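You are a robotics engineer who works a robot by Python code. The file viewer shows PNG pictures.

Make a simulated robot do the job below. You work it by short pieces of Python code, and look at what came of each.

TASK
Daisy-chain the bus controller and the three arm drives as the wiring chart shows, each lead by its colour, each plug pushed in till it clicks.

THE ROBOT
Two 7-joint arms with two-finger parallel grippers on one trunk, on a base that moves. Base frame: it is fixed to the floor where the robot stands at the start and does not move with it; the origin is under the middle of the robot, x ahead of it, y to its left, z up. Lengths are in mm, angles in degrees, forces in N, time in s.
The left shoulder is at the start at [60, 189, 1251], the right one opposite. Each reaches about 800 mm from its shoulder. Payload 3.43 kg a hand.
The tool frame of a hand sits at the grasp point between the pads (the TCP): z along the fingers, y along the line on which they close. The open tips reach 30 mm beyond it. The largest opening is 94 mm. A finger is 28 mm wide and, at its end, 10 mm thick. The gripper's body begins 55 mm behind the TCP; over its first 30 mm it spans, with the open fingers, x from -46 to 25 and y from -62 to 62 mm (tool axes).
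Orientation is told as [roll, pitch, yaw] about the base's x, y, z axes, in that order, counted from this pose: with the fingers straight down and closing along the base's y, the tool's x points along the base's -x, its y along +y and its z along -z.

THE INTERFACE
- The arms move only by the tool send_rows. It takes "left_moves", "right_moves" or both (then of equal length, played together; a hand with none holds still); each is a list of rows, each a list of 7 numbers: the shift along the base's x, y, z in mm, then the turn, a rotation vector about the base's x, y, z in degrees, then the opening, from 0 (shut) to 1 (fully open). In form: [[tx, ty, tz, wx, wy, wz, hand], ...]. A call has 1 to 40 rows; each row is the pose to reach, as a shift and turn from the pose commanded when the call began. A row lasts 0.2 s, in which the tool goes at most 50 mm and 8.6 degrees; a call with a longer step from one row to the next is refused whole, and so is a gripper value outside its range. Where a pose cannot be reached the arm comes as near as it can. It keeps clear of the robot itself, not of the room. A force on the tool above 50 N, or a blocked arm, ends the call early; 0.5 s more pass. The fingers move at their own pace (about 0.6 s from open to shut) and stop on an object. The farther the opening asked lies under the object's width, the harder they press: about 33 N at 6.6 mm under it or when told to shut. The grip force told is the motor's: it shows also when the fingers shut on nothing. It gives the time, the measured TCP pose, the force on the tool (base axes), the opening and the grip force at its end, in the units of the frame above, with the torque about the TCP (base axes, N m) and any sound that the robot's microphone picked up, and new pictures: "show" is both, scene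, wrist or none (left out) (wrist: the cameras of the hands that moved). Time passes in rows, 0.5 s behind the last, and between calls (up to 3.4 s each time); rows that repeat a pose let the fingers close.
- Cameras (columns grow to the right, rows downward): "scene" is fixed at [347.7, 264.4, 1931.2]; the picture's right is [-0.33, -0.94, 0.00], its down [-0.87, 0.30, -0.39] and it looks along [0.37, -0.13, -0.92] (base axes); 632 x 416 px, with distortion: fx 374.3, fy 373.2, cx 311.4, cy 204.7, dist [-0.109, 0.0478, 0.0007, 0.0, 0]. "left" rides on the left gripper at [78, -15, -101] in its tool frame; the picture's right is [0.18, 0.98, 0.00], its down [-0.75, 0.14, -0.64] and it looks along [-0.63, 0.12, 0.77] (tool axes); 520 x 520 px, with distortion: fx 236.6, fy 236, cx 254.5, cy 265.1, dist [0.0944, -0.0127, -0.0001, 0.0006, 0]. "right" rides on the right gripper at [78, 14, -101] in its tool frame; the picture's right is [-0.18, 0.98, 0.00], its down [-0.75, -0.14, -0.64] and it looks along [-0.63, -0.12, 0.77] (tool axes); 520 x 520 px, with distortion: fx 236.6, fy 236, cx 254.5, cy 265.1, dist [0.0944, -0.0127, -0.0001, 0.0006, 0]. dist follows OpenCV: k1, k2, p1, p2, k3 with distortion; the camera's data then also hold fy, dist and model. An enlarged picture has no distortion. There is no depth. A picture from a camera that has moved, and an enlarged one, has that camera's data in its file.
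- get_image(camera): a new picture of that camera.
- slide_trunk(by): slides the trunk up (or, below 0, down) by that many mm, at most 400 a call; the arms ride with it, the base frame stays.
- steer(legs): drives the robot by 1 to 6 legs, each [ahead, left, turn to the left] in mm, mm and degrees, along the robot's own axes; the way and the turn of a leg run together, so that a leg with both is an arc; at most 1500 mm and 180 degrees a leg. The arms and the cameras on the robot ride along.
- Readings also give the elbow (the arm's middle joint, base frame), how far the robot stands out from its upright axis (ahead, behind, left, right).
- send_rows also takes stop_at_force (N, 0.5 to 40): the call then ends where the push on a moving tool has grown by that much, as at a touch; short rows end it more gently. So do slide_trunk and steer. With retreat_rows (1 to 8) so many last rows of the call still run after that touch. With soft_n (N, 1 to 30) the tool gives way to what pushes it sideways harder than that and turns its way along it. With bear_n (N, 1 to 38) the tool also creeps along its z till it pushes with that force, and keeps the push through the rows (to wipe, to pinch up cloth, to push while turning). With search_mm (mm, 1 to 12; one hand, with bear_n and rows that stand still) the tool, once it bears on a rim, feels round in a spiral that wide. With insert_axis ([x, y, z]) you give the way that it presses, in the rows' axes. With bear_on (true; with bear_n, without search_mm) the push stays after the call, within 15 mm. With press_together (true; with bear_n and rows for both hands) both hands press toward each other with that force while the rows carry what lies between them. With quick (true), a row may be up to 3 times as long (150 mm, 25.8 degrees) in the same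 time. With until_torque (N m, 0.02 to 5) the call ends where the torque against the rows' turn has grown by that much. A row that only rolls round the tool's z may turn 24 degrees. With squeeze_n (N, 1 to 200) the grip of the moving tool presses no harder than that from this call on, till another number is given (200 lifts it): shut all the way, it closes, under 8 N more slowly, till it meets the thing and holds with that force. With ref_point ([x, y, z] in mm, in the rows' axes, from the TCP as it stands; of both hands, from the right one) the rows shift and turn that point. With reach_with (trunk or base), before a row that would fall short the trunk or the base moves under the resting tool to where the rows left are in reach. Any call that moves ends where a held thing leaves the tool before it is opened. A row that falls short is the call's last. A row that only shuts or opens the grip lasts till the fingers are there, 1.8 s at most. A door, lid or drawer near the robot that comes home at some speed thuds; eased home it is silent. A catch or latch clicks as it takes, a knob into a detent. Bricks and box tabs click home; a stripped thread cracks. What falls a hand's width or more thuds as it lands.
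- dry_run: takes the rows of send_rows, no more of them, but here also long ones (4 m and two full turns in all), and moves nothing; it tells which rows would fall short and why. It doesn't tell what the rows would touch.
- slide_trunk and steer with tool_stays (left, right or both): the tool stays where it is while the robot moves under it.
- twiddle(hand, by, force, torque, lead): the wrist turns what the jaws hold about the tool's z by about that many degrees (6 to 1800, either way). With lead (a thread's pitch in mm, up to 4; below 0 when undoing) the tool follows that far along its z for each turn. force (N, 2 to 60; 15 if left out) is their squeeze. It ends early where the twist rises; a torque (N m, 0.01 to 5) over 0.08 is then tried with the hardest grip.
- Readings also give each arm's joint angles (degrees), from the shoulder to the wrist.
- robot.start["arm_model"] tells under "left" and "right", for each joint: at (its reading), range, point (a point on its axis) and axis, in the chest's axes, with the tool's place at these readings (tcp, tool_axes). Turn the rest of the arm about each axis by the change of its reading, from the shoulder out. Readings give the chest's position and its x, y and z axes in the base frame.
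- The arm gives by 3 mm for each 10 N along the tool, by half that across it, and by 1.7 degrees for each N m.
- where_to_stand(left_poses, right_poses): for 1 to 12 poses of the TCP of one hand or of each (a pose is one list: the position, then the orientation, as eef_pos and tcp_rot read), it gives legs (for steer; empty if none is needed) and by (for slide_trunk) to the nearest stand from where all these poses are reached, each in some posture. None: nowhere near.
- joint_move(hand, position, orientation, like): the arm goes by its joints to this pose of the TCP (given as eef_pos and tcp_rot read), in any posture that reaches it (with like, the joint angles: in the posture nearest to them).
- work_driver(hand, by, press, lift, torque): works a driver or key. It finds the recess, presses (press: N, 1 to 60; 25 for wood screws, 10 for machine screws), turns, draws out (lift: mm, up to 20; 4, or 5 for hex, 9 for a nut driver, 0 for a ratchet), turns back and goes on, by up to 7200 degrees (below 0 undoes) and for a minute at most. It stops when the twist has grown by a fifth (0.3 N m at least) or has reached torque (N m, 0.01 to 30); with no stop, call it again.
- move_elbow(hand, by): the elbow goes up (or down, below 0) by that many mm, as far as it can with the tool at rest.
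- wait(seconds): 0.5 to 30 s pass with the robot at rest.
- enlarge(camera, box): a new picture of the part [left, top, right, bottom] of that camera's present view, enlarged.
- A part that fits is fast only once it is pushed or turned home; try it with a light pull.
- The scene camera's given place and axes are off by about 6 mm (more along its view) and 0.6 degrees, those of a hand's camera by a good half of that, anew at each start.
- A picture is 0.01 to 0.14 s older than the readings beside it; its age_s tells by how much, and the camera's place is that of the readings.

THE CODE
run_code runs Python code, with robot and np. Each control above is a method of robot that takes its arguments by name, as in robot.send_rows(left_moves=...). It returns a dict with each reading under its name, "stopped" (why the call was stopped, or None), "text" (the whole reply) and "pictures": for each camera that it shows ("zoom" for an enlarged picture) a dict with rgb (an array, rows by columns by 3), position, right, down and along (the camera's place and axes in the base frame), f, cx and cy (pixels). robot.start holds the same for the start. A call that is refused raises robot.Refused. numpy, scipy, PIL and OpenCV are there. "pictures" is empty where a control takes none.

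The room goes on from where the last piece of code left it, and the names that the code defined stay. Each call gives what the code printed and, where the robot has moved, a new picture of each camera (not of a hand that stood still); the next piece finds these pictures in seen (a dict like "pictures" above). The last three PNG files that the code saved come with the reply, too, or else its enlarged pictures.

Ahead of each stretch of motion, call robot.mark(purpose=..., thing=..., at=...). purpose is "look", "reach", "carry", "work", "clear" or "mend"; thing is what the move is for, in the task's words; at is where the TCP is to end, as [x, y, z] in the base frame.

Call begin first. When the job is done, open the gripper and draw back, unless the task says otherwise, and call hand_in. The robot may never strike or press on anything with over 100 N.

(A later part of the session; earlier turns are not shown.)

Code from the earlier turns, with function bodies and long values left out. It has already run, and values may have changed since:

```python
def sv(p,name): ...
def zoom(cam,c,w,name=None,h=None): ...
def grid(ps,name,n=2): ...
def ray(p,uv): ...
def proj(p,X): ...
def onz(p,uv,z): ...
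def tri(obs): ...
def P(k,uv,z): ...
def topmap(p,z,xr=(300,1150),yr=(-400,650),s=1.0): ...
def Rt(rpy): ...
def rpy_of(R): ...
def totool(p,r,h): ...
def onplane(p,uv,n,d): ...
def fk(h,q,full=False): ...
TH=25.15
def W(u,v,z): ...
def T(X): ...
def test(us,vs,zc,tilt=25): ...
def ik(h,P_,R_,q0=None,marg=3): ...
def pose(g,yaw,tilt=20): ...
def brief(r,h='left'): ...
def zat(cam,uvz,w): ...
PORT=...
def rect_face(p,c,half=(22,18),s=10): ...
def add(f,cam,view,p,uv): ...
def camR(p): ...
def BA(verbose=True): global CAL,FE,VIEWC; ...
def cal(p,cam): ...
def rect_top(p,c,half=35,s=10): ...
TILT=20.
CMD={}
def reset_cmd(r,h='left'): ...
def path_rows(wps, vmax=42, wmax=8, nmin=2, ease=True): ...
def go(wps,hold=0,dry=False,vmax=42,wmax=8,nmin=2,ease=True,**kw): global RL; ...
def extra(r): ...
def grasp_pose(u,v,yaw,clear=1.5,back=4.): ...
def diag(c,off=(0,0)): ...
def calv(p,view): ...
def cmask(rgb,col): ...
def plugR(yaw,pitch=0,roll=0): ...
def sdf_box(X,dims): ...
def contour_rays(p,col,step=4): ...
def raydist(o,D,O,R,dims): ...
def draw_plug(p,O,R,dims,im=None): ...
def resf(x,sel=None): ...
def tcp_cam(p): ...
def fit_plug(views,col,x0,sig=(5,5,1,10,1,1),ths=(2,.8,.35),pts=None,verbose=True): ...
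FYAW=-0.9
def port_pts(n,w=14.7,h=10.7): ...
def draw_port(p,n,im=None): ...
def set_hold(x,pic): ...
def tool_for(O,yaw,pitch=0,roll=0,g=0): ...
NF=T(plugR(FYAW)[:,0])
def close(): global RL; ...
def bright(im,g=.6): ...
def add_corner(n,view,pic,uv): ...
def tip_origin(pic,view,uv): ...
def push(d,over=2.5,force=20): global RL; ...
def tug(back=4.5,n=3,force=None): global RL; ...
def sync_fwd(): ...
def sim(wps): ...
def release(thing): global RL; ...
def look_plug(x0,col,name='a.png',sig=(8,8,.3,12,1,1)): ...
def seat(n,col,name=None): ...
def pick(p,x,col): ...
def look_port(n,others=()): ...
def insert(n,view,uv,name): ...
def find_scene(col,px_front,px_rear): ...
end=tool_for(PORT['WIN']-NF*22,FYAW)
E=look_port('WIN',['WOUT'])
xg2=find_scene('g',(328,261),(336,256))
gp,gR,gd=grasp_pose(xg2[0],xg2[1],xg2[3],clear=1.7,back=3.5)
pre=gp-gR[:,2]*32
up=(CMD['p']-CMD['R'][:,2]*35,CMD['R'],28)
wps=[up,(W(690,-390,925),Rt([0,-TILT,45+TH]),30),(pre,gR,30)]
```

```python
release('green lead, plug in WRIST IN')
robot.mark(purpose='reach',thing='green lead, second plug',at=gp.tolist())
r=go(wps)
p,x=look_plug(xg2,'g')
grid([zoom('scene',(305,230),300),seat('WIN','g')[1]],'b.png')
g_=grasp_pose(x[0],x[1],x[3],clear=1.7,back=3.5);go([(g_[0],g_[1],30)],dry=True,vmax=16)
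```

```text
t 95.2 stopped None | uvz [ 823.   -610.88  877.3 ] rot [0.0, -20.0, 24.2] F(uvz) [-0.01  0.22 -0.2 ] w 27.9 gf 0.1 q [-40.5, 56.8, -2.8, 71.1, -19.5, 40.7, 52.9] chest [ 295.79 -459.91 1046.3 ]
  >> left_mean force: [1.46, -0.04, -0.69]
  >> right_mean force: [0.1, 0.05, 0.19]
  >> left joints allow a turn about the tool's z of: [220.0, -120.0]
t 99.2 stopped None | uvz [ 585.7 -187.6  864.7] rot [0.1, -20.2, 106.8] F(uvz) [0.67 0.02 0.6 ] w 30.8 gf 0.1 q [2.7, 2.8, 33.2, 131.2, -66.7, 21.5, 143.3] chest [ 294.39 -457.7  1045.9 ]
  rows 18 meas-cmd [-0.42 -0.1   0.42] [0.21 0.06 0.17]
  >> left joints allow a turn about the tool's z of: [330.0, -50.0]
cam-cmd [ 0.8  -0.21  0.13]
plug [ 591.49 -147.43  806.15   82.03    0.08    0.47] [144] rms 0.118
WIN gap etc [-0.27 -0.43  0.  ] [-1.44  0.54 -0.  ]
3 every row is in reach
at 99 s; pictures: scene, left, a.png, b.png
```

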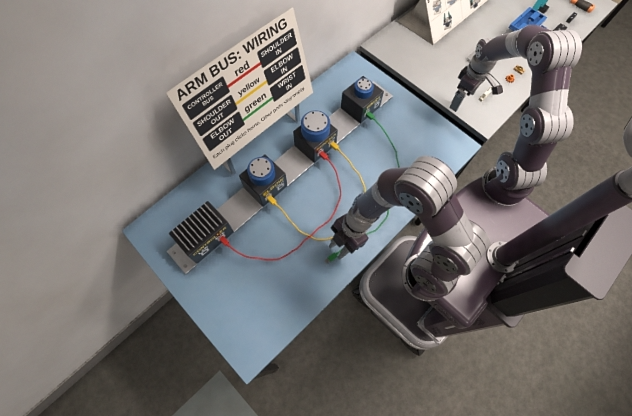

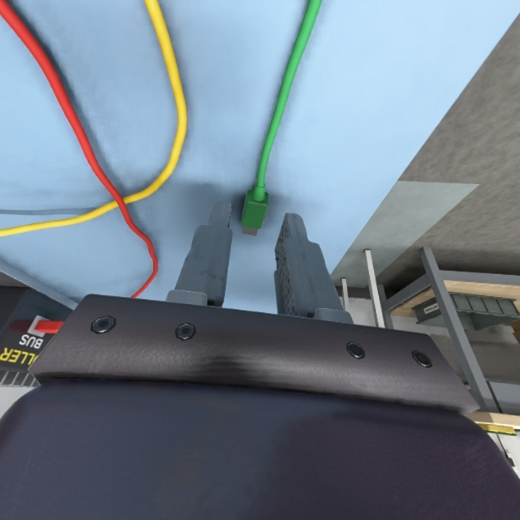

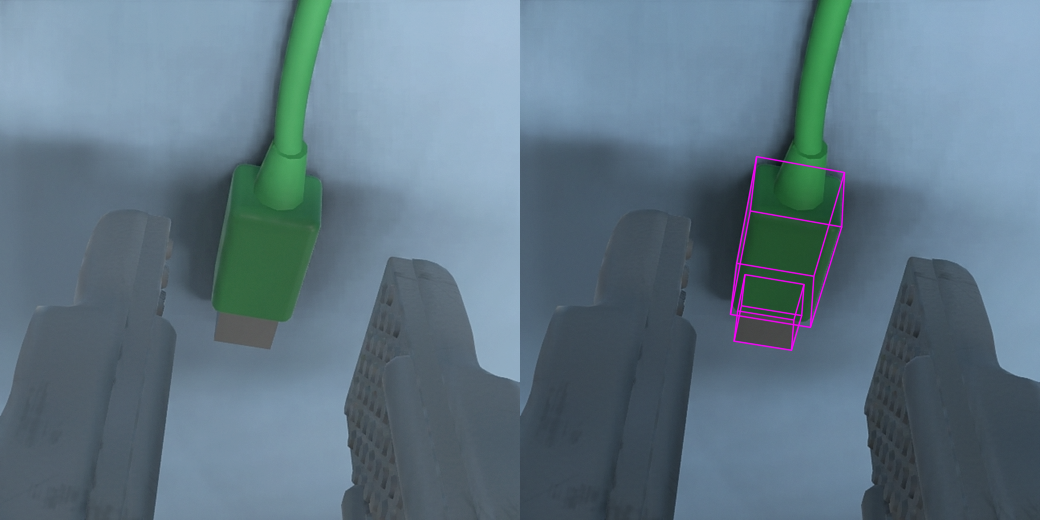

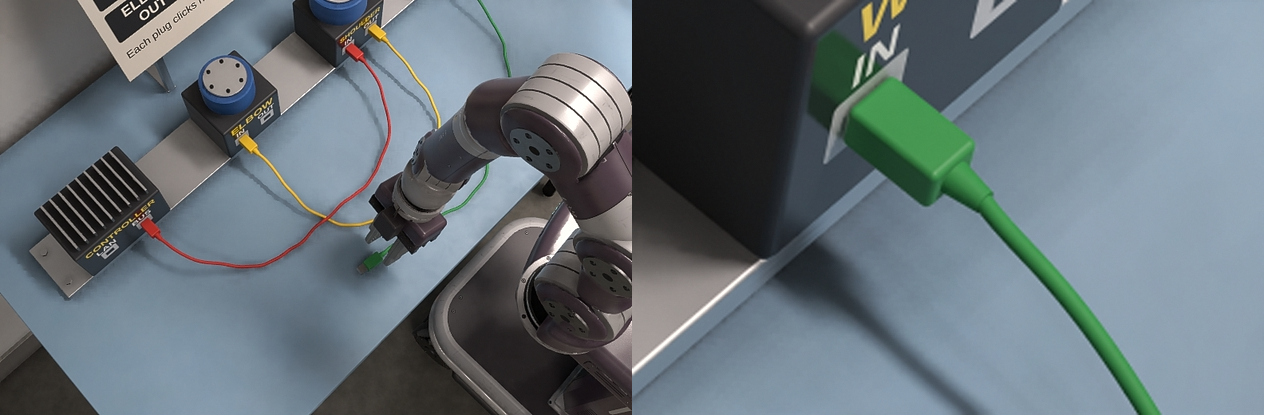

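```python
pick(p,x,'g')
end=tool_for(PORT['EOUT']-NF*22,FYAW)
robot.mark(purpose='carry',thing='green lead, plug to ELBOW OUT',at=end[0].tolist())
r=go([tool_for((598,-153,845),77),tool_for((715,-190,882),28),tool_for((808,-204,856),2),end],vmax=38)
E=look_port('EOUT')
sv(zoom('scene',(305,215),320),'b.png')
```

```text
t 100.3 stopped None | uvz [ 586.08 -174.08  835.9 ] rot [-0.1, -19.8, 107.4] F(uvz) [ 0.11 -0.94 -0.2 ] w 30.8 gf 0.0 q [6.4, 1.7, 45.2, 123.3, -76.9, 19.8, 151.0] chest [ 294.3  -457.66 1045.9 ]
  rows 3 meas-cmd [-1.75 -0.46  1.69] [-0.21 -0.07  0.19]
  >> left joints allow a turn about the tool's z of: [350.0, -40.0]
t 100.8 stopped None | uvz [ 586.16 -173.9   835.5 ] rot [0.0, -19.8, 107.4] F(uvz) [0.26 0.32 0.2 ] w 14.7 gf 32.7 q [6.4, 1.7, 45.3, 123.2, -76.9, 19.8, 151.0] chest [ 294.3  -457.66 1045.9 ]
  >> left_mean force: [0.24, 0.14, 0.29]
  >> right_mean force: [-0.03, 0.27, -0.19]
  >> left joints allow a turn about the tool's z of: [350.0, -40.0]
t 104.0 stopped None | uvz [ 810.05 -202.23  878.5 ] rot [-0.1, -19.9, 24.6] F(uvz) [-0.44 -0.46  0.  ] w 14.7 gf 33.0 q [9.7, 42.6, -11.9, 117.0, 15.8, 13.1, -25.1] chest [ 295.01 -457.55 1045.9 ]
  rows 14 meas-cmd [-0.26  0.75  0.8 ] [-0.09  0.1   0.32]
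  >> left joints allow a turn about the tool's z of: [150.0, -200.0]
cam-cmd [ 2.52 -0.75  0.48]
at 104 s; pictures: scene, left, a.png, b.png
```

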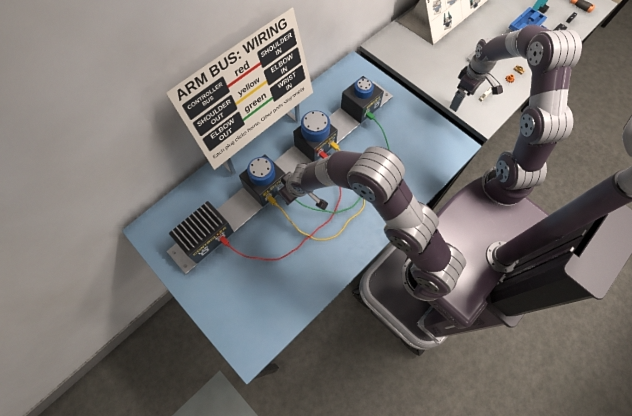

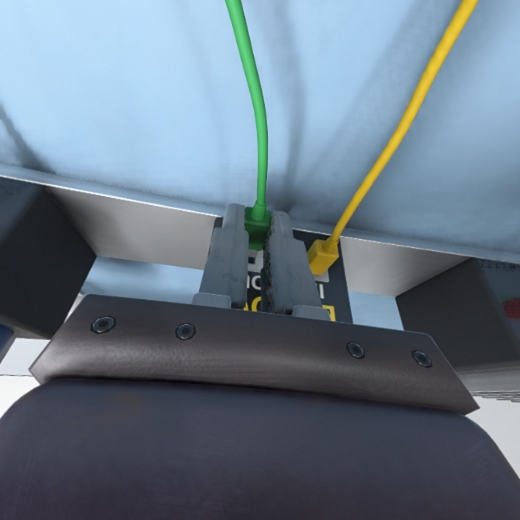

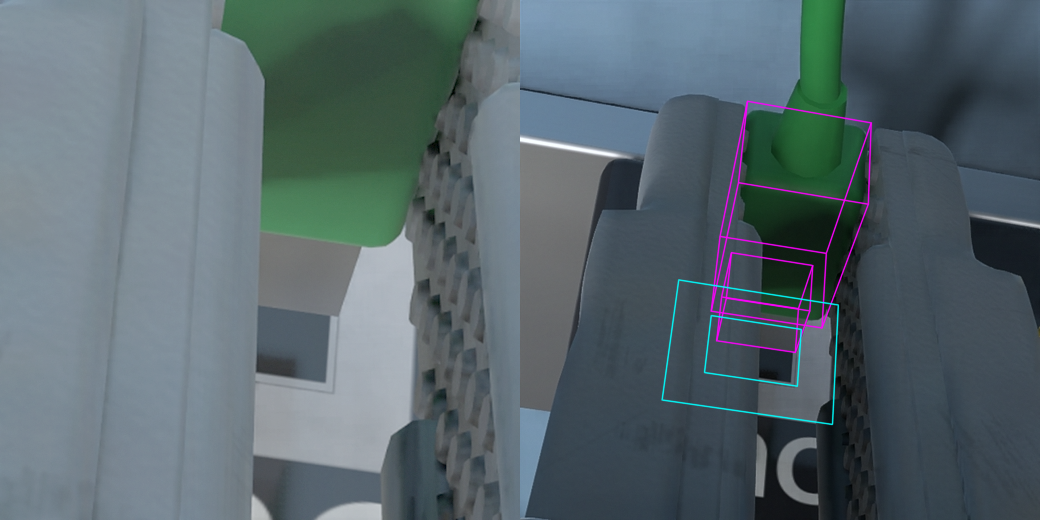

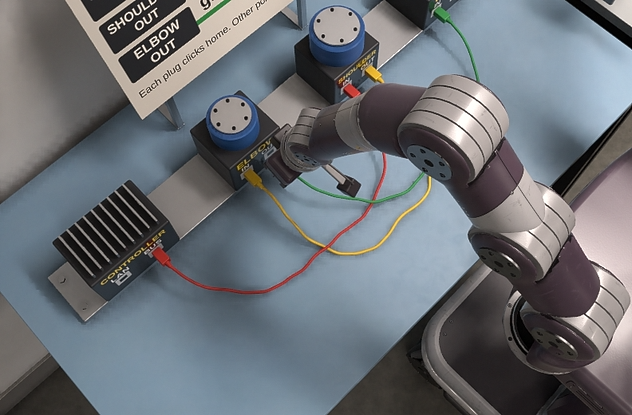

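```python
add_corner('EOUT','L10',E['t'],(333,393))
_push=push
def push(d,over=2.5,force=20): return _push(d,over+0.8,force)
insert('EOUT','L10',(338,317),'green lead, push plug into ELBOW OUT')
```

```text
[-0.23  0.22 -0.14  0.    0.01  0.01] [ 858.79 -203.94  849.66]
tip corr [0.06 0.19 0.13] plug rpy [-0.02  0.2  -0.64] tcp-cmd [ 2.4  -0.45  0.35]
offset [19.68  0.02 -0.36]
t 107.0 stopped None | uvz [ 832.27 -203.61  879.3 ] rot [0.1, -19.1, 24.7] F(uvz) [-12.06   0.91   1.4 ] w 14.6 gf 33.1 q [9.0, 46.0, -12.6, 110.7, 10.7, 17.4, -19.3] chest [ 293.02 -458.5  1045.9 ]
moved [21.97 -0.28  1.6 ] torque [0.06 0.29 0.01]
  >> left joints allow a turn about the tool's z of: [150.0, -190.0]
  >> heard: snap
t 108.1 stopped None | uvz [ 831.66 -204.43  877.4 ] rot [0.1, -20.2, 24.6] F(uvz) [ 6.58 -0.11 -2.2 ] w 14.6 gf 33.2 q [9.2, 45.0, -12.2, 112.3, 12.8, 15.2, -21.6] chest [ 295.75 -456.69 1046.1 ]
moved [-0.59 -0.83 -1.9 ] meas-cmd [ 2.66 -1.13  0.06] torque [ 0.03 -0.17  0.03]
  >> left joints allow a turn about the tool's z of: [150.0, -190.0]
at 108 s; pictures: scene, left, a.png
```

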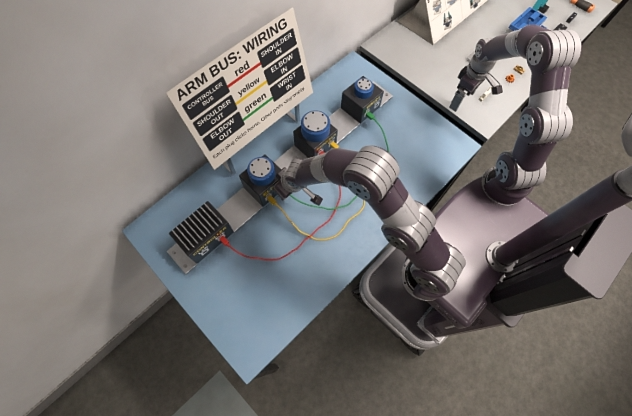

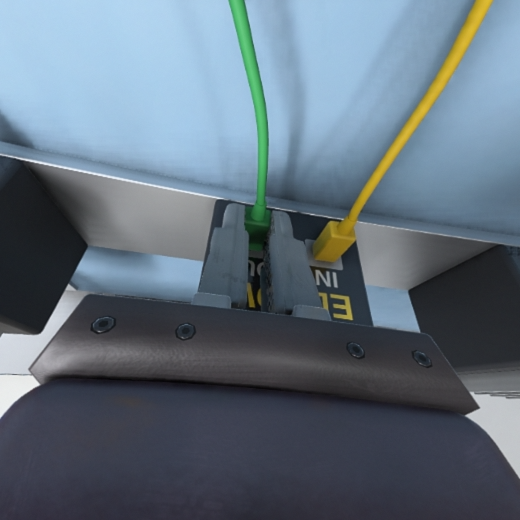

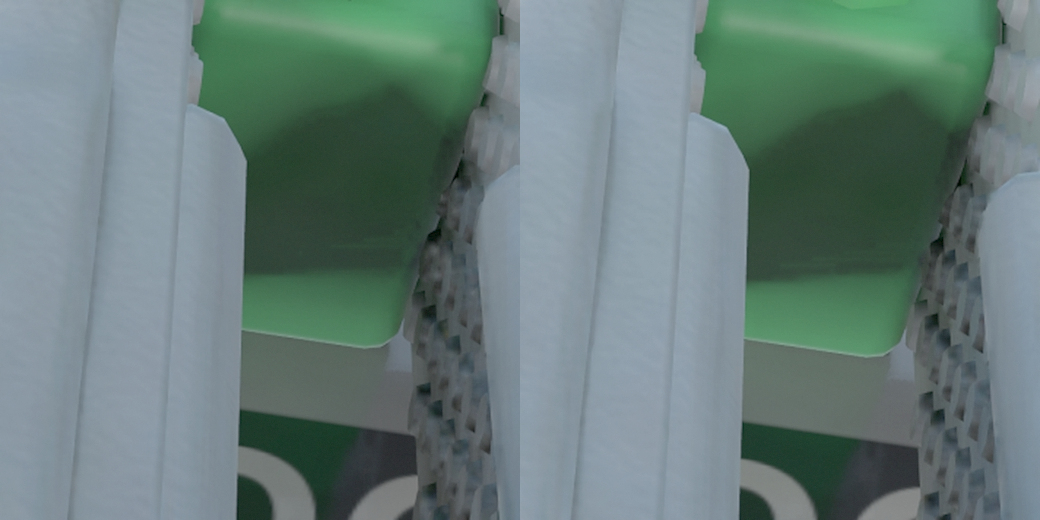

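```python
up=(CMD['p']-CMD['R'][:,2]*38,CMD['R'],28)
release('green lead, plug in ELBOW OUT')
fin=W(660,-235,965)
robot.mark(purpose='clear',thing='the wired drives',at=fin.tolist())
r=go([up,(fin,Rt([0,0,TH]),94)],vmax=36)
ims=[seat(n,c)[1] for n,c in [('BUS','r'),('SIN','r'),('SOUT','y'),('EIN','y'),('EOUT','g'),('WIN','g')]]
grid(ims,'a.png');sv(zoom('scene',(295,175),310),'b.png')
```

```text
t 109.5 stopped None | uvz [ 831.88 -203.98  877.6 ] rot [0.1, -20.2, 24.6] F(uvz) [-0.26 -0.32  0.  ] w 27.8 gf 0.1 q [9.2, 45.3, -12.2, 111.9, 12.5, 15.5, -21.3] chest [ 294.29 -457.44 1046.5 ]
  >> left_mean force: [0.06, -0.06, -0.15]
  >> right_mean force: [0.08, 0.1, 0.26]
  >> left joints allow a turn about the tool's z of: [150.0, -190.0]
t 111.6 stopped None | uvz [ 659.56 -234.98  964.6 ] rot [0.1, 0.0, 25.4] F(uvz) [-0.04 -0.31 -0.3 ] w 93.9 gf 0.0 q [6.2, 18.5, -11.8, 132.1, -0.1, 41.1, -5.9] chest [ 293.89 -457.58 1046.5 ]
  rows 8 meas-cmd [-0.44  0.02 -0.4 ] [0.1  0.   0.25]
  >> left joints allow a turn about the tool's z of: [160.0, -180.0]
BUS gap etc [-0.17  0.07 -0.  ] [-0.54  0.07  0.22]
SIN gap etc [-0.55 -0.11 -0.  ] [-0.52 -0.21  0.33]
SOUT gap etc [-0.62  0.15 -0.  ] [-0.87 -0.25  0.22]
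EIN gap etc [-0.32  0.23 -0.  ] [-0.57 -0.15  0.29]
EOUT gap etc [0.21 0.39 0.  ] [-0.77  0.29 -0.24]
WIN gap etc [-0.33 -0.44  0.  ] [-1.41  0.27  0.04]
at 112 s; pictures: scene, left, a.png, b.png
```

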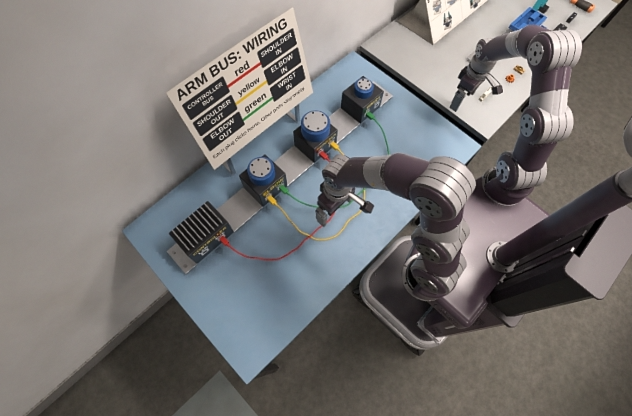

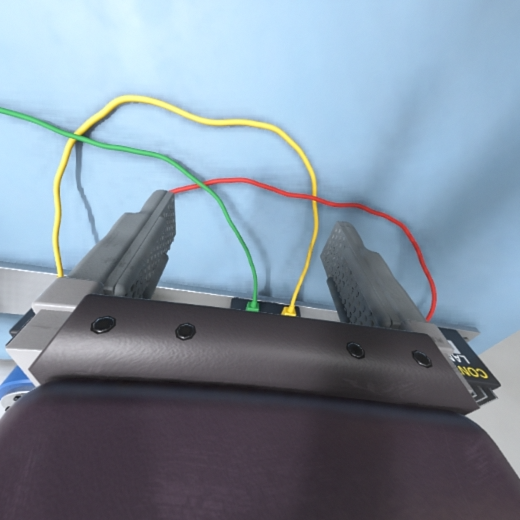

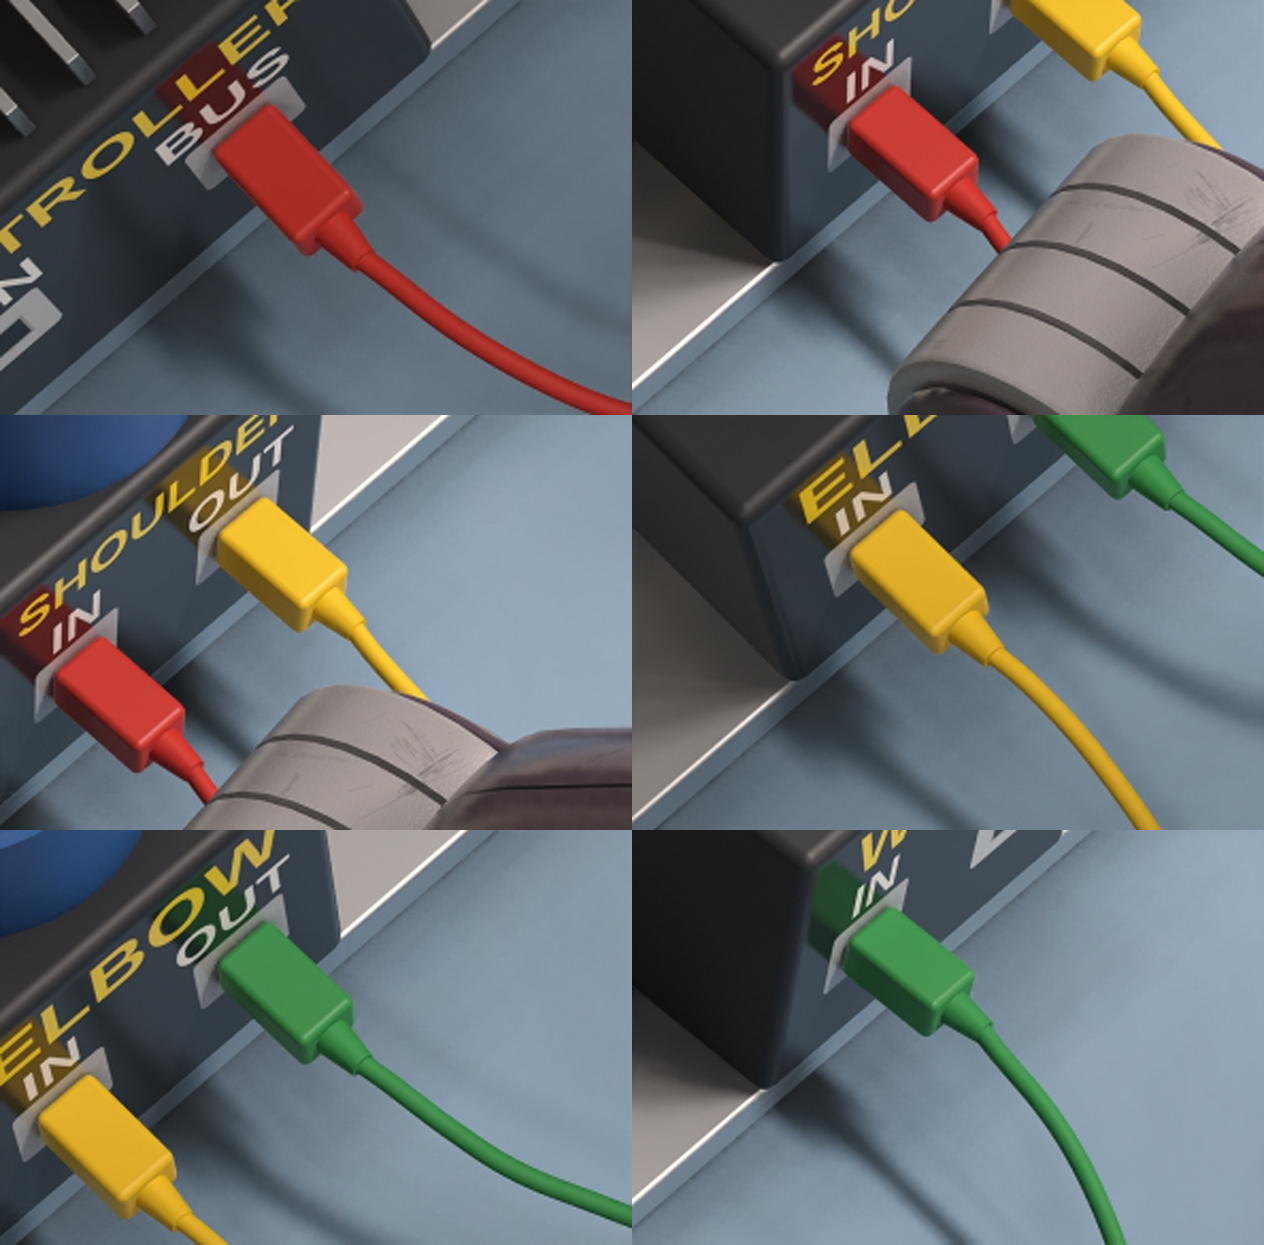

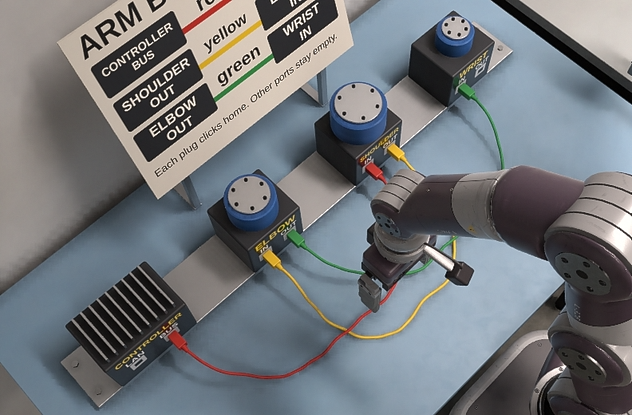

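Request:
hand_in()

```text
Handed in.
```

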